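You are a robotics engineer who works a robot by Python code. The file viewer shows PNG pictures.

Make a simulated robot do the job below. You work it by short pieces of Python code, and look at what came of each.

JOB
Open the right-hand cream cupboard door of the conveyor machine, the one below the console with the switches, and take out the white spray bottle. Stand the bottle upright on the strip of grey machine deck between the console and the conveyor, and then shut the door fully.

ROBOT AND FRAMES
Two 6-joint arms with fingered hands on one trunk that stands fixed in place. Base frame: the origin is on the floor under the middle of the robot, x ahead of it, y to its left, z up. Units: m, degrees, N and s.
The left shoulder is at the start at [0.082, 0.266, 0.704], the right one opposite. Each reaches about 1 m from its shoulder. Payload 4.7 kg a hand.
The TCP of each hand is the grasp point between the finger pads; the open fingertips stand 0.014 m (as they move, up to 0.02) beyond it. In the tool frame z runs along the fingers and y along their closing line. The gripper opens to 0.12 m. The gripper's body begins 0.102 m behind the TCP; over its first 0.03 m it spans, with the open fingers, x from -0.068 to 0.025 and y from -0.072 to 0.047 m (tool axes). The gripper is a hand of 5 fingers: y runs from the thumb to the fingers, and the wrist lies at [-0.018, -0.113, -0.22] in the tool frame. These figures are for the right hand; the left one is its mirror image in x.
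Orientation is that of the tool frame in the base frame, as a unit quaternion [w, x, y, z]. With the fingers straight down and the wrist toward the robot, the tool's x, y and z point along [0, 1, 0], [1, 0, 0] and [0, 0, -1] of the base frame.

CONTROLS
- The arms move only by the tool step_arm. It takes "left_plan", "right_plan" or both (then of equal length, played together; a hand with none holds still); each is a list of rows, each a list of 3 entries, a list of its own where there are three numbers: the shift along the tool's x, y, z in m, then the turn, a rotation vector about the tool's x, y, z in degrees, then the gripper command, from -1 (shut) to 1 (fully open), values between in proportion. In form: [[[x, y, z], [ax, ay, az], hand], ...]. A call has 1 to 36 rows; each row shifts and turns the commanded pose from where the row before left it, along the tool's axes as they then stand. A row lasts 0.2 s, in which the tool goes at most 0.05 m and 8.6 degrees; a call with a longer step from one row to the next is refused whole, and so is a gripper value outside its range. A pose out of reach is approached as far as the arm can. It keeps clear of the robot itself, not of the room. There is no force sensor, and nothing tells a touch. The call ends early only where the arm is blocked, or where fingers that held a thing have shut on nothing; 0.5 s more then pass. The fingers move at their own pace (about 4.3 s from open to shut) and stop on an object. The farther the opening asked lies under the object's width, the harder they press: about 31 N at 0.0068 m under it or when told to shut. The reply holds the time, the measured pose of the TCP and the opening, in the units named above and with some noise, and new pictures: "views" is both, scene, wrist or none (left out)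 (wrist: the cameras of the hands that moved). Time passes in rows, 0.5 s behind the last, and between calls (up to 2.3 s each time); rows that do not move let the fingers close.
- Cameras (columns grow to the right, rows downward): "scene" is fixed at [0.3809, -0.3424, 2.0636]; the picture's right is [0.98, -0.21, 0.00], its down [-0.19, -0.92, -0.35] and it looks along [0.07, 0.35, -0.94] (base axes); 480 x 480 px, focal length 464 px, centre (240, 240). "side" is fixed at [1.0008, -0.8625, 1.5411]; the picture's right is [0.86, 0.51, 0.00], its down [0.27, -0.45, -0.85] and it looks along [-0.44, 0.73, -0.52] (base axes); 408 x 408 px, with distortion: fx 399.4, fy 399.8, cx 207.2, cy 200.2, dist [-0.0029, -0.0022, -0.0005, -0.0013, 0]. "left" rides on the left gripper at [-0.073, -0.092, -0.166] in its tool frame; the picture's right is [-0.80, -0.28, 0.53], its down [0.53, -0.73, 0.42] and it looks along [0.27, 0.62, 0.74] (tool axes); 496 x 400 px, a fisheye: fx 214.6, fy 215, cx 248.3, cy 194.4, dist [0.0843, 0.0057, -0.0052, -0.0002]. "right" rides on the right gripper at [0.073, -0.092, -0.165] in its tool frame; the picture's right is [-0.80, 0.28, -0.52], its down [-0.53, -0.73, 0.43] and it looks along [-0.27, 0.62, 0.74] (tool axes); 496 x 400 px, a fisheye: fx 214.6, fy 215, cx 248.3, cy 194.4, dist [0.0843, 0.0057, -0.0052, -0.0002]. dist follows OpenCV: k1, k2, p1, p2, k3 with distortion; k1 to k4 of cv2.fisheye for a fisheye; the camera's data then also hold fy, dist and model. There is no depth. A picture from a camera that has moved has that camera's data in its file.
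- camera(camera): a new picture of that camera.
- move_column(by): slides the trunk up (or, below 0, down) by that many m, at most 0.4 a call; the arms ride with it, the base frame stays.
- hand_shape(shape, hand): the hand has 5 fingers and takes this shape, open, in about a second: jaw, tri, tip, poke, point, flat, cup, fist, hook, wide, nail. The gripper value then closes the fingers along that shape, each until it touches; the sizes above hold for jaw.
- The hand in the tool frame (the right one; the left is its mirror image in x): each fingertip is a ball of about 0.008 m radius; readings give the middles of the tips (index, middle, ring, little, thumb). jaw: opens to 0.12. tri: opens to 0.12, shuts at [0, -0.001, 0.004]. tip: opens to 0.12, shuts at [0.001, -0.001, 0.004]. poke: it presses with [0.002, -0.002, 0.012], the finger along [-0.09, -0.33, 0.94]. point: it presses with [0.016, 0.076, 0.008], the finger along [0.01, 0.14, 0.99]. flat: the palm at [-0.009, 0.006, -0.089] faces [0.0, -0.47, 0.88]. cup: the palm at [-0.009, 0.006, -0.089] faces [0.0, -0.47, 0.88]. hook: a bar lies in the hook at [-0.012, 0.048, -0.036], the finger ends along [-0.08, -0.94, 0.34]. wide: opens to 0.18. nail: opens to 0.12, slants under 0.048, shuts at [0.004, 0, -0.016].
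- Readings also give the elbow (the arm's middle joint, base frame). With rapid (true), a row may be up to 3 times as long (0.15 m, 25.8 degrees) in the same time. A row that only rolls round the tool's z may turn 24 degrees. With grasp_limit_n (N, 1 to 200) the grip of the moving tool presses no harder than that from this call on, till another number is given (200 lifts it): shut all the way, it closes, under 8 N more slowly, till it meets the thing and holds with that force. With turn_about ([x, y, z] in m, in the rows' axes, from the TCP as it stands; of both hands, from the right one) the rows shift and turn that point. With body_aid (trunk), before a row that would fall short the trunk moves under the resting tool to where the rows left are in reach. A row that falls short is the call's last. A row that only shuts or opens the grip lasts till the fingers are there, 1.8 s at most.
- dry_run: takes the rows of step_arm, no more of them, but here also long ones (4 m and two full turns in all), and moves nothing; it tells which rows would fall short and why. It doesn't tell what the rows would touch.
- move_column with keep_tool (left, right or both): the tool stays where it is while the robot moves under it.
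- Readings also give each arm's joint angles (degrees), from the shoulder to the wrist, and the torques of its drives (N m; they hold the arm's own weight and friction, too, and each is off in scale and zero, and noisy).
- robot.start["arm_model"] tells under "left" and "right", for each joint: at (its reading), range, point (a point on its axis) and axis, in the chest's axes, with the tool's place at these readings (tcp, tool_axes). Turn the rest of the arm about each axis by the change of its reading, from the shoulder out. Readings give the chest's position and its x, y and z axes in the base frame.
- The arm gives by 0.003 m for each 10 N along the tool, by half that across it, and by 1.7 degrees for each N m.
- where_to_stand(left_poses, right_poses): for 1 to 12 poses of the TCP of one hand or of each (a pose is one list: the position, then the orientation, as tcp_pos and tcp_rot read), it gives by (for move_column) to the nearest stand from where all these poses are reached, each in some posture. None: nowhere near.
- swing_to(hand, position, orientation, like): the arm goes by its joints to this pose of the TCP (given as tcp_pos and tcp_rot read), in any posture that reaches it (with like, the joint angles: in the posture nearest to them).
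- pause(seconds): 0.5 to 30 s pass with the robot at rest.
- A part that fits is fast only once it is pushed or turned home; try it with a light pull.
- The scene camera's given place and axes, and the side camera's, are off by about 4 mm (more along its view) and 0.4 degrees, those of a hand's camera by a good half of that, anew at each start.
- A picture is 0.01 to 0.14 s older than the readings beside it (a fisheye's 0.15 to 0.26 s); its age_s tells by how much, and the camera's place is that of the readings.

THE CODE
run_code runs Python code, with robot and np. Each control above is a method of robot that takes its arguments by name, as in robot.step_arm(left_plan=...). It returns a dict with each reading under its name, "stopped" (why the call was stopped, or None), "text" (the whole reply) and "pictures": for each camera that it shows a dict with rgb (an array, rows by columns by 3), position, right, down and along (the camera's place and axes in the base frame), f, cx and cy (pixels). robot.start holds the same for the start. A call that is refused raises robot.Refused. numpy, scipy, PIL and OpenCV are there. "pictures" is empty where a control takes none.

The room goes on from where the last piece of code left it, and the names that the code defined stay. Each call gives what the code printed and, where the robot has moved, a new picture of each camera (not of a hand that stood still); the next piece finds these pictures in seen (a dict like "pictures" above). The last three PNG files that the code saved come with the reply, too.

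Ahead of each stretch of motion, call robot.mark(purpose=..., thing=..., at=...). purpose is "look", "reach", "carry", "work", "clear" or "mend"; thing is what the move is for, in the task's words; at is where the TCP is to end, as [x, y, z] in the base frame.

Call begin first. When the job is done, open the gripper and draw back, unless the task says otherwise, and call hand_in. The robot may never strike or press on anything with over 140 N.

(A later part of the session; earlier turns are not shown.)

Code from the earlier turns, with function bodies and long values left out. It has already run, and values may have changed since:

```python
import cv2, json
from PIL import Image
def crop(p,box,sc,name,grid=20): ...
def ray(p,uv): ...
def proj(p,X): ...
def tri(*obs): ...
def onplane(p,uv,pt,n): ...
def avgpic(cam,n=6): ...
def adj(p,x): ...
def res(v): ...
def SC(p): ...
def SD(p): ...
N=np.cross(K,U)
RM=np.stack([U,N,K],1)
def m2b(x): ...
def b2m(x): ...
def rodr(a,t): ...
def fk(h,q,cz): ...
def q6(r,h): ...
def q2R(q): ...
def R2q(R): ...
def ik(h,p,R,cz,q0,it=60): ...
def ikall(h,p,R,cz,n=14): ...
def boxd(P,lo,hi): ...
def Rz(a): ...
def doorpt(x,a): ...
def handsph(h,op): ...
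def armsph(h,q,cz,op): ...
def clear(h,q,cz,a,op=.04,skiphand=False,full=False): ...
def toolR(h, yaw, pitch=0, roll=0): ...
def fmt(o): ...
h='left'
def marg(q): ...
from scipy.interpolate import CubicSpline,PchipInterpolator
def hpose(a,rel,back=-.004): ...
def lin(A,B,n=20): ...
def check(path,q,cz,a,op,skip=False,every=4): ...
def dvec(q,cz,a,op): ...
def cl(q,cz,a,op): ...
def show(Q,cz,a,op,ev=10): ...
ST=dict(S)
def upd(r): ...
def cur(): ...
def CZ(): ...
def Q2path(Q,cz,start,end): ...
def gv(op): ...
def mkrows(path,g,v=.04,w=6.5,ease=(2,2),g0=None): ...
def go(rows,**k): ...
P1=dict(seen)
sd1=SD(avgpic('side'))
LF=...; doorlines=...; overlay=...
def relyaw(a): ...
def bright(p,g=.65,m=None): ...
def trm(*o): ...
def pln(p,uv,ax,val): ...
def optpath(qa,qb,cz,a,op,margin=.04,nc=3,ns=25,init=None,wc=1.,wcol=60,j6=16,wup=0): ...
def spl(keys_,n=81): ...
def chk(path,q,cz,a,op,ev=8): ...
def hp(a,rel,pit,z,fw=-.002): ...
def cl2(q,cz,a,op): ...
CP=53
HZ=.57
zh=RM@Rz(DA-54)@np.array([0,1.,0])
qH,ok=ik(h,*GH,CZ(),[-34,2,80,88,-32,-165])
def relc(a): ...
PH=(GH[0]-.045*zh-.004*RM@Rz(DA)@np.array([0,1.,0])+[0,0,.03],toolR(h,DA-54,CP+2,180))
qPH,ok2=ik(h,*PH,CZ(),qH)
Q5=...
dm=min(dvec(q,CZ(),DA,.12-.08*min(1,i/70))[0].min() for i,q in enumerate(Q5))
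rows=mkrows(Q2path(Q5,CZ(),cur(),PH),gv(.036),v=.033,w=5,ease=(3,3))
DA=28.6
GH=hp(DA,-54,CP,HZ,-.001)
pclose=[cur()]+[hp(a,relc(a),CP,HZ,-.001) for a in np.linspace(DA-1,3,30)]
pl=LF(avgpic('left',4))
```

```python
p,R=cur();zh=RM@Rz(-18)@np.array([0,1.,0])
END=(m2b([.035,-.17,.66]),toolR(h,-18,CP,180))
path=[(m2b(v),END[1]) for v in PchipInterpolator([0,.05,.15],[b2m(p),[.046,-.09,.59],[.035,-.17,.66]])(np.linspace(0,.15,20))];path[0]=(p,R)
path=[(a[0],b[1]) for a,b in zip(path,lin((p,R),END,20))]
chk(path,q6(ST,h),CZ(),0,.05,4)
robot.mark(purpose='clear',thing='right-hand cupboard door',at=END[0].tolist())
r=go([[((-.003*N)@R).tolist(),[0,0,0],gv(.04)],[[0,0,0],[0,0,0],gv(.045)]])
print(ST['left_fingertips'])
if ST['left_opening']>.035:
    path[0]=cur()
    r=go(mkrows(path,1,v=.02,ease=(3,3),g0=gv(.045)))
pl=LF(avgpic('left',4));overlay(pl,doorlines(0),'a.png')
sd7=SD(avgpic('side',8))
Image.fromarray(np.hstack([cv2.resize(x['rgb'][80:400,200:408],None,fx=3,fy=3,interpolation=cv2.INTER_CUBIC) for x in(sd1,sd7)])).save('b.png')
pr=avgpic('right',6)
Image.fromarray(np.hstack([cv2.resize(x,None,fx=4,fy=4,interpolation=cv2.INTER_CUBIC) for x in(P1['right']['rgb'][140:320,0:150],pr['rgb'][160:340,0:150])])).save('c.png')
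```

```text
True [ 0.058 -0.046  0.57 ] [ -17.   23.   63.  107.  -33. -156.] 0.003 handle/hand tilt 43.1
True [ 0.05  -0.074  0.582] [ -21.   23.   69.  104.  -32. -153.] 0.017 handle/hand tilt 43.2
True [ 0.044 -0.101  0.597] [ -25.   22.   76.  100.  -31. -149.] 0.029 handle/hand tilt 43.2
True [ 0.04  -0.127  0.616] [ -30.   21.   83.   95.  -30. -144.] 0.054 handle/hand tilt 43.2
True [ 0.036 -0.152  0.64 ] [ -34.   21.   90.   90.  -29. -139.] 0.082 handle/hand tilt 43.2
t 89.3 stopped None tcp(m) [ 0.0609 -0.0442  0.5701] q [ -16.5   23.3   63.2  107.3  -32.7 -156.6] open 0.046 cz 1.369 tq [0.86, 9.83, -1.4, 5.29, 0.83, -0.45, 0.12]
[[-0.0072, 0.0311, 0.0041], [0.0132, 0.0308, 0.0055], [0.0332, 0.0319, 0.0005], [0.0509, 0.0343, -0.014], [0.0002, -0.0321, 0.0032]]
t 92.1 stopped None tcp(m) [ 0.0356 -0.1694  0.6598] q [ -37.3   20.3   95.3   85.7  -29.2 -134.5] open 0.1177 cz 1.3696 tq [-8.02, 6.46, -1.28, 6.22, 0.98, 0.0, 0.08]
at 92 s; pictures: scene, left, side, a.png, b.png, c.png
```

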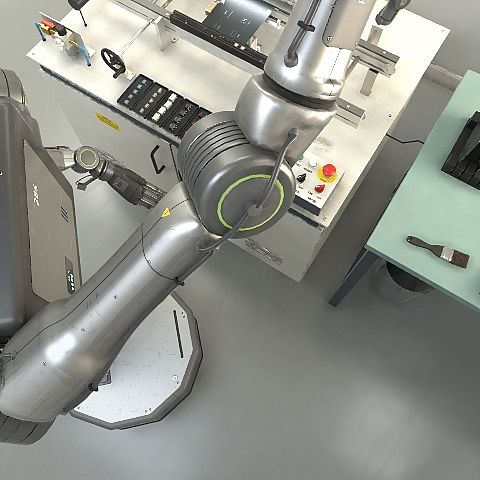

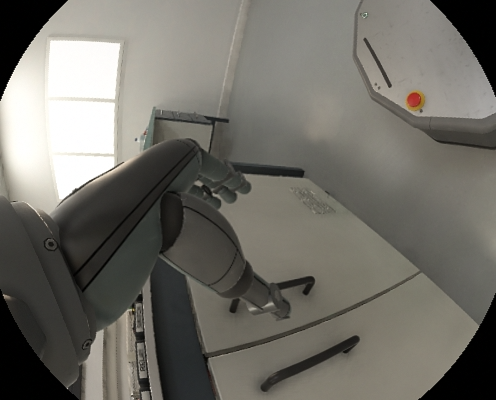

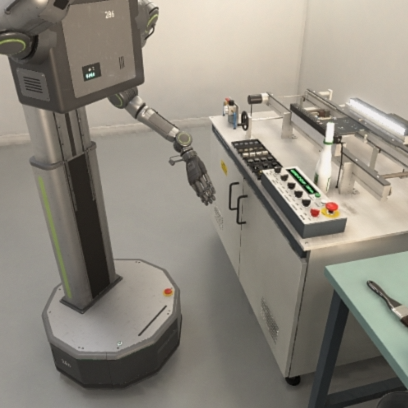

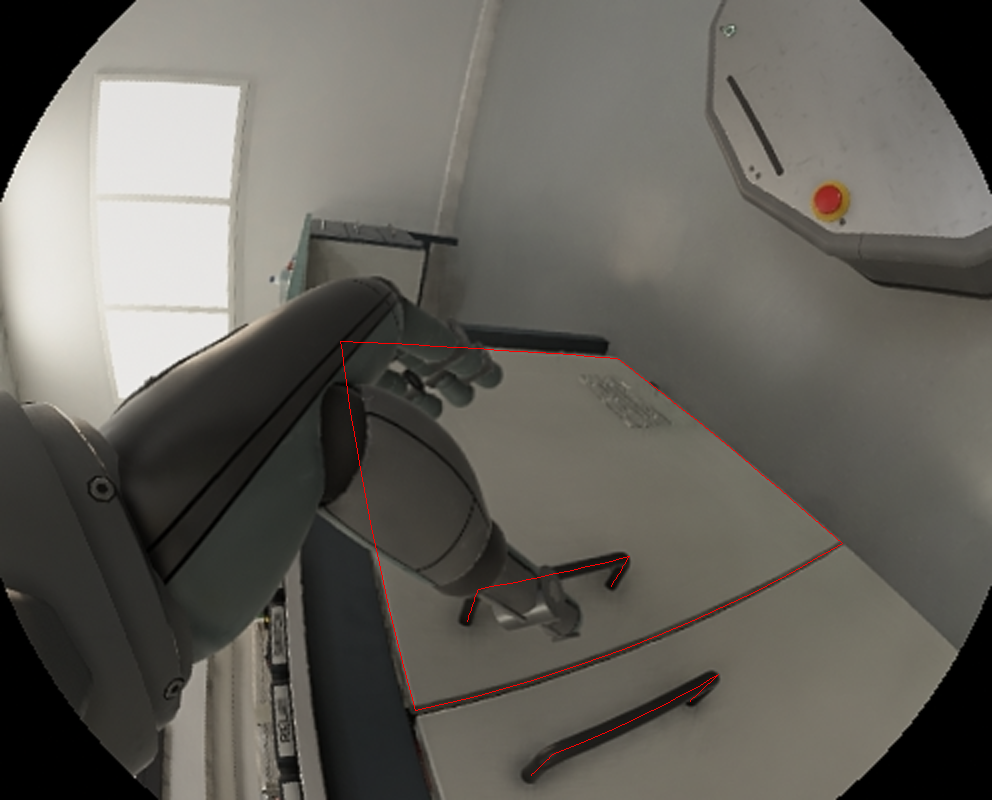

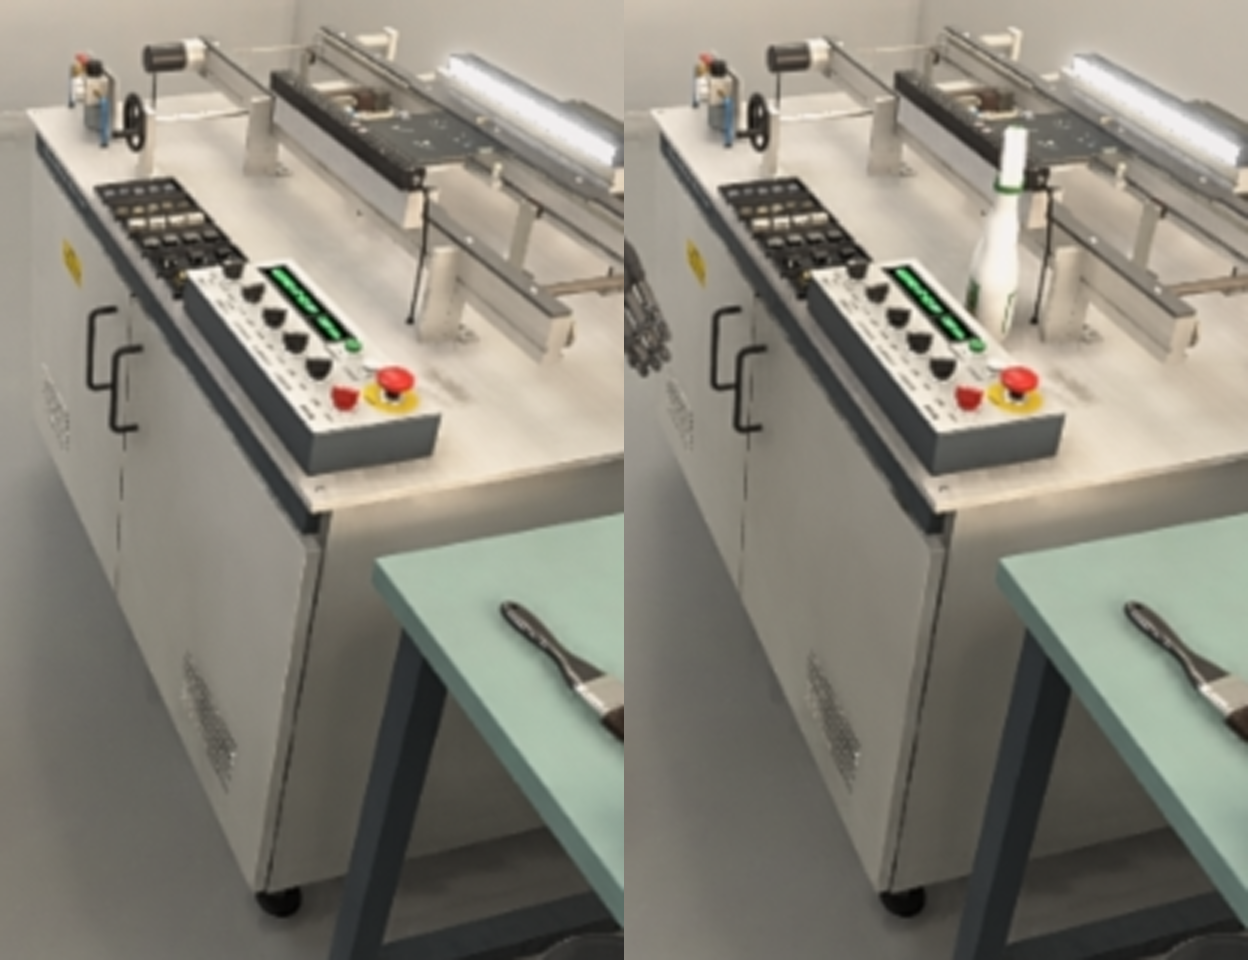

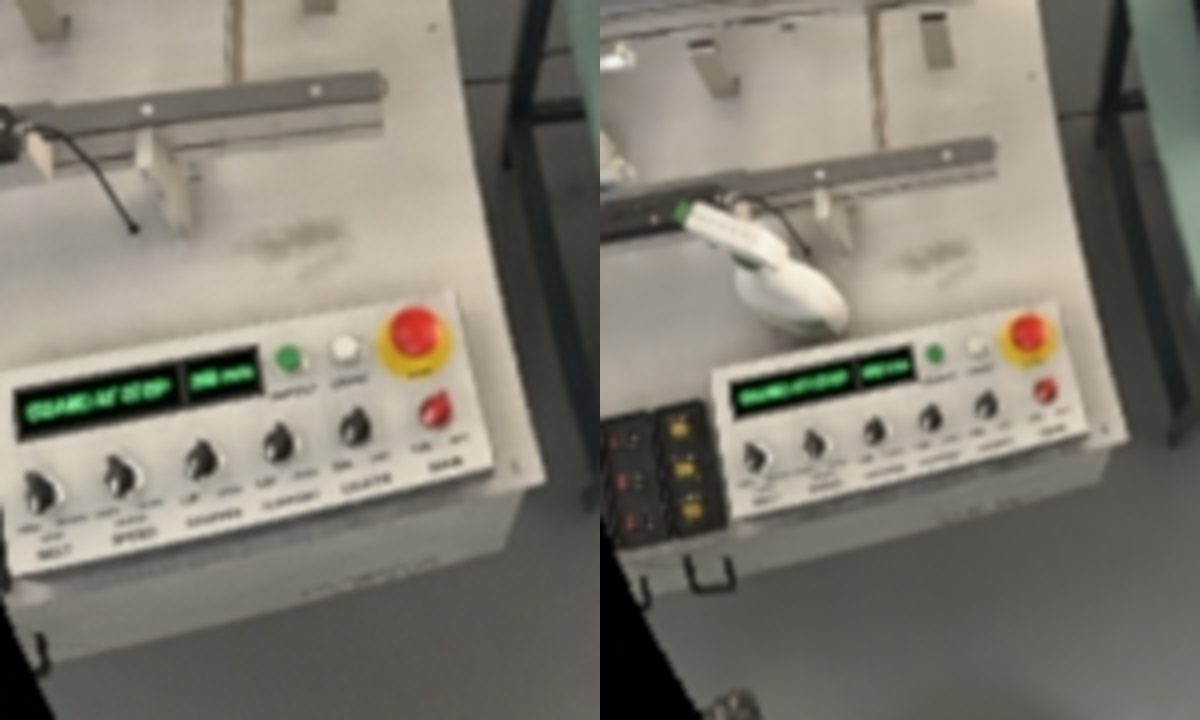

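Request:
hand_in()

```text
Handed in.
```

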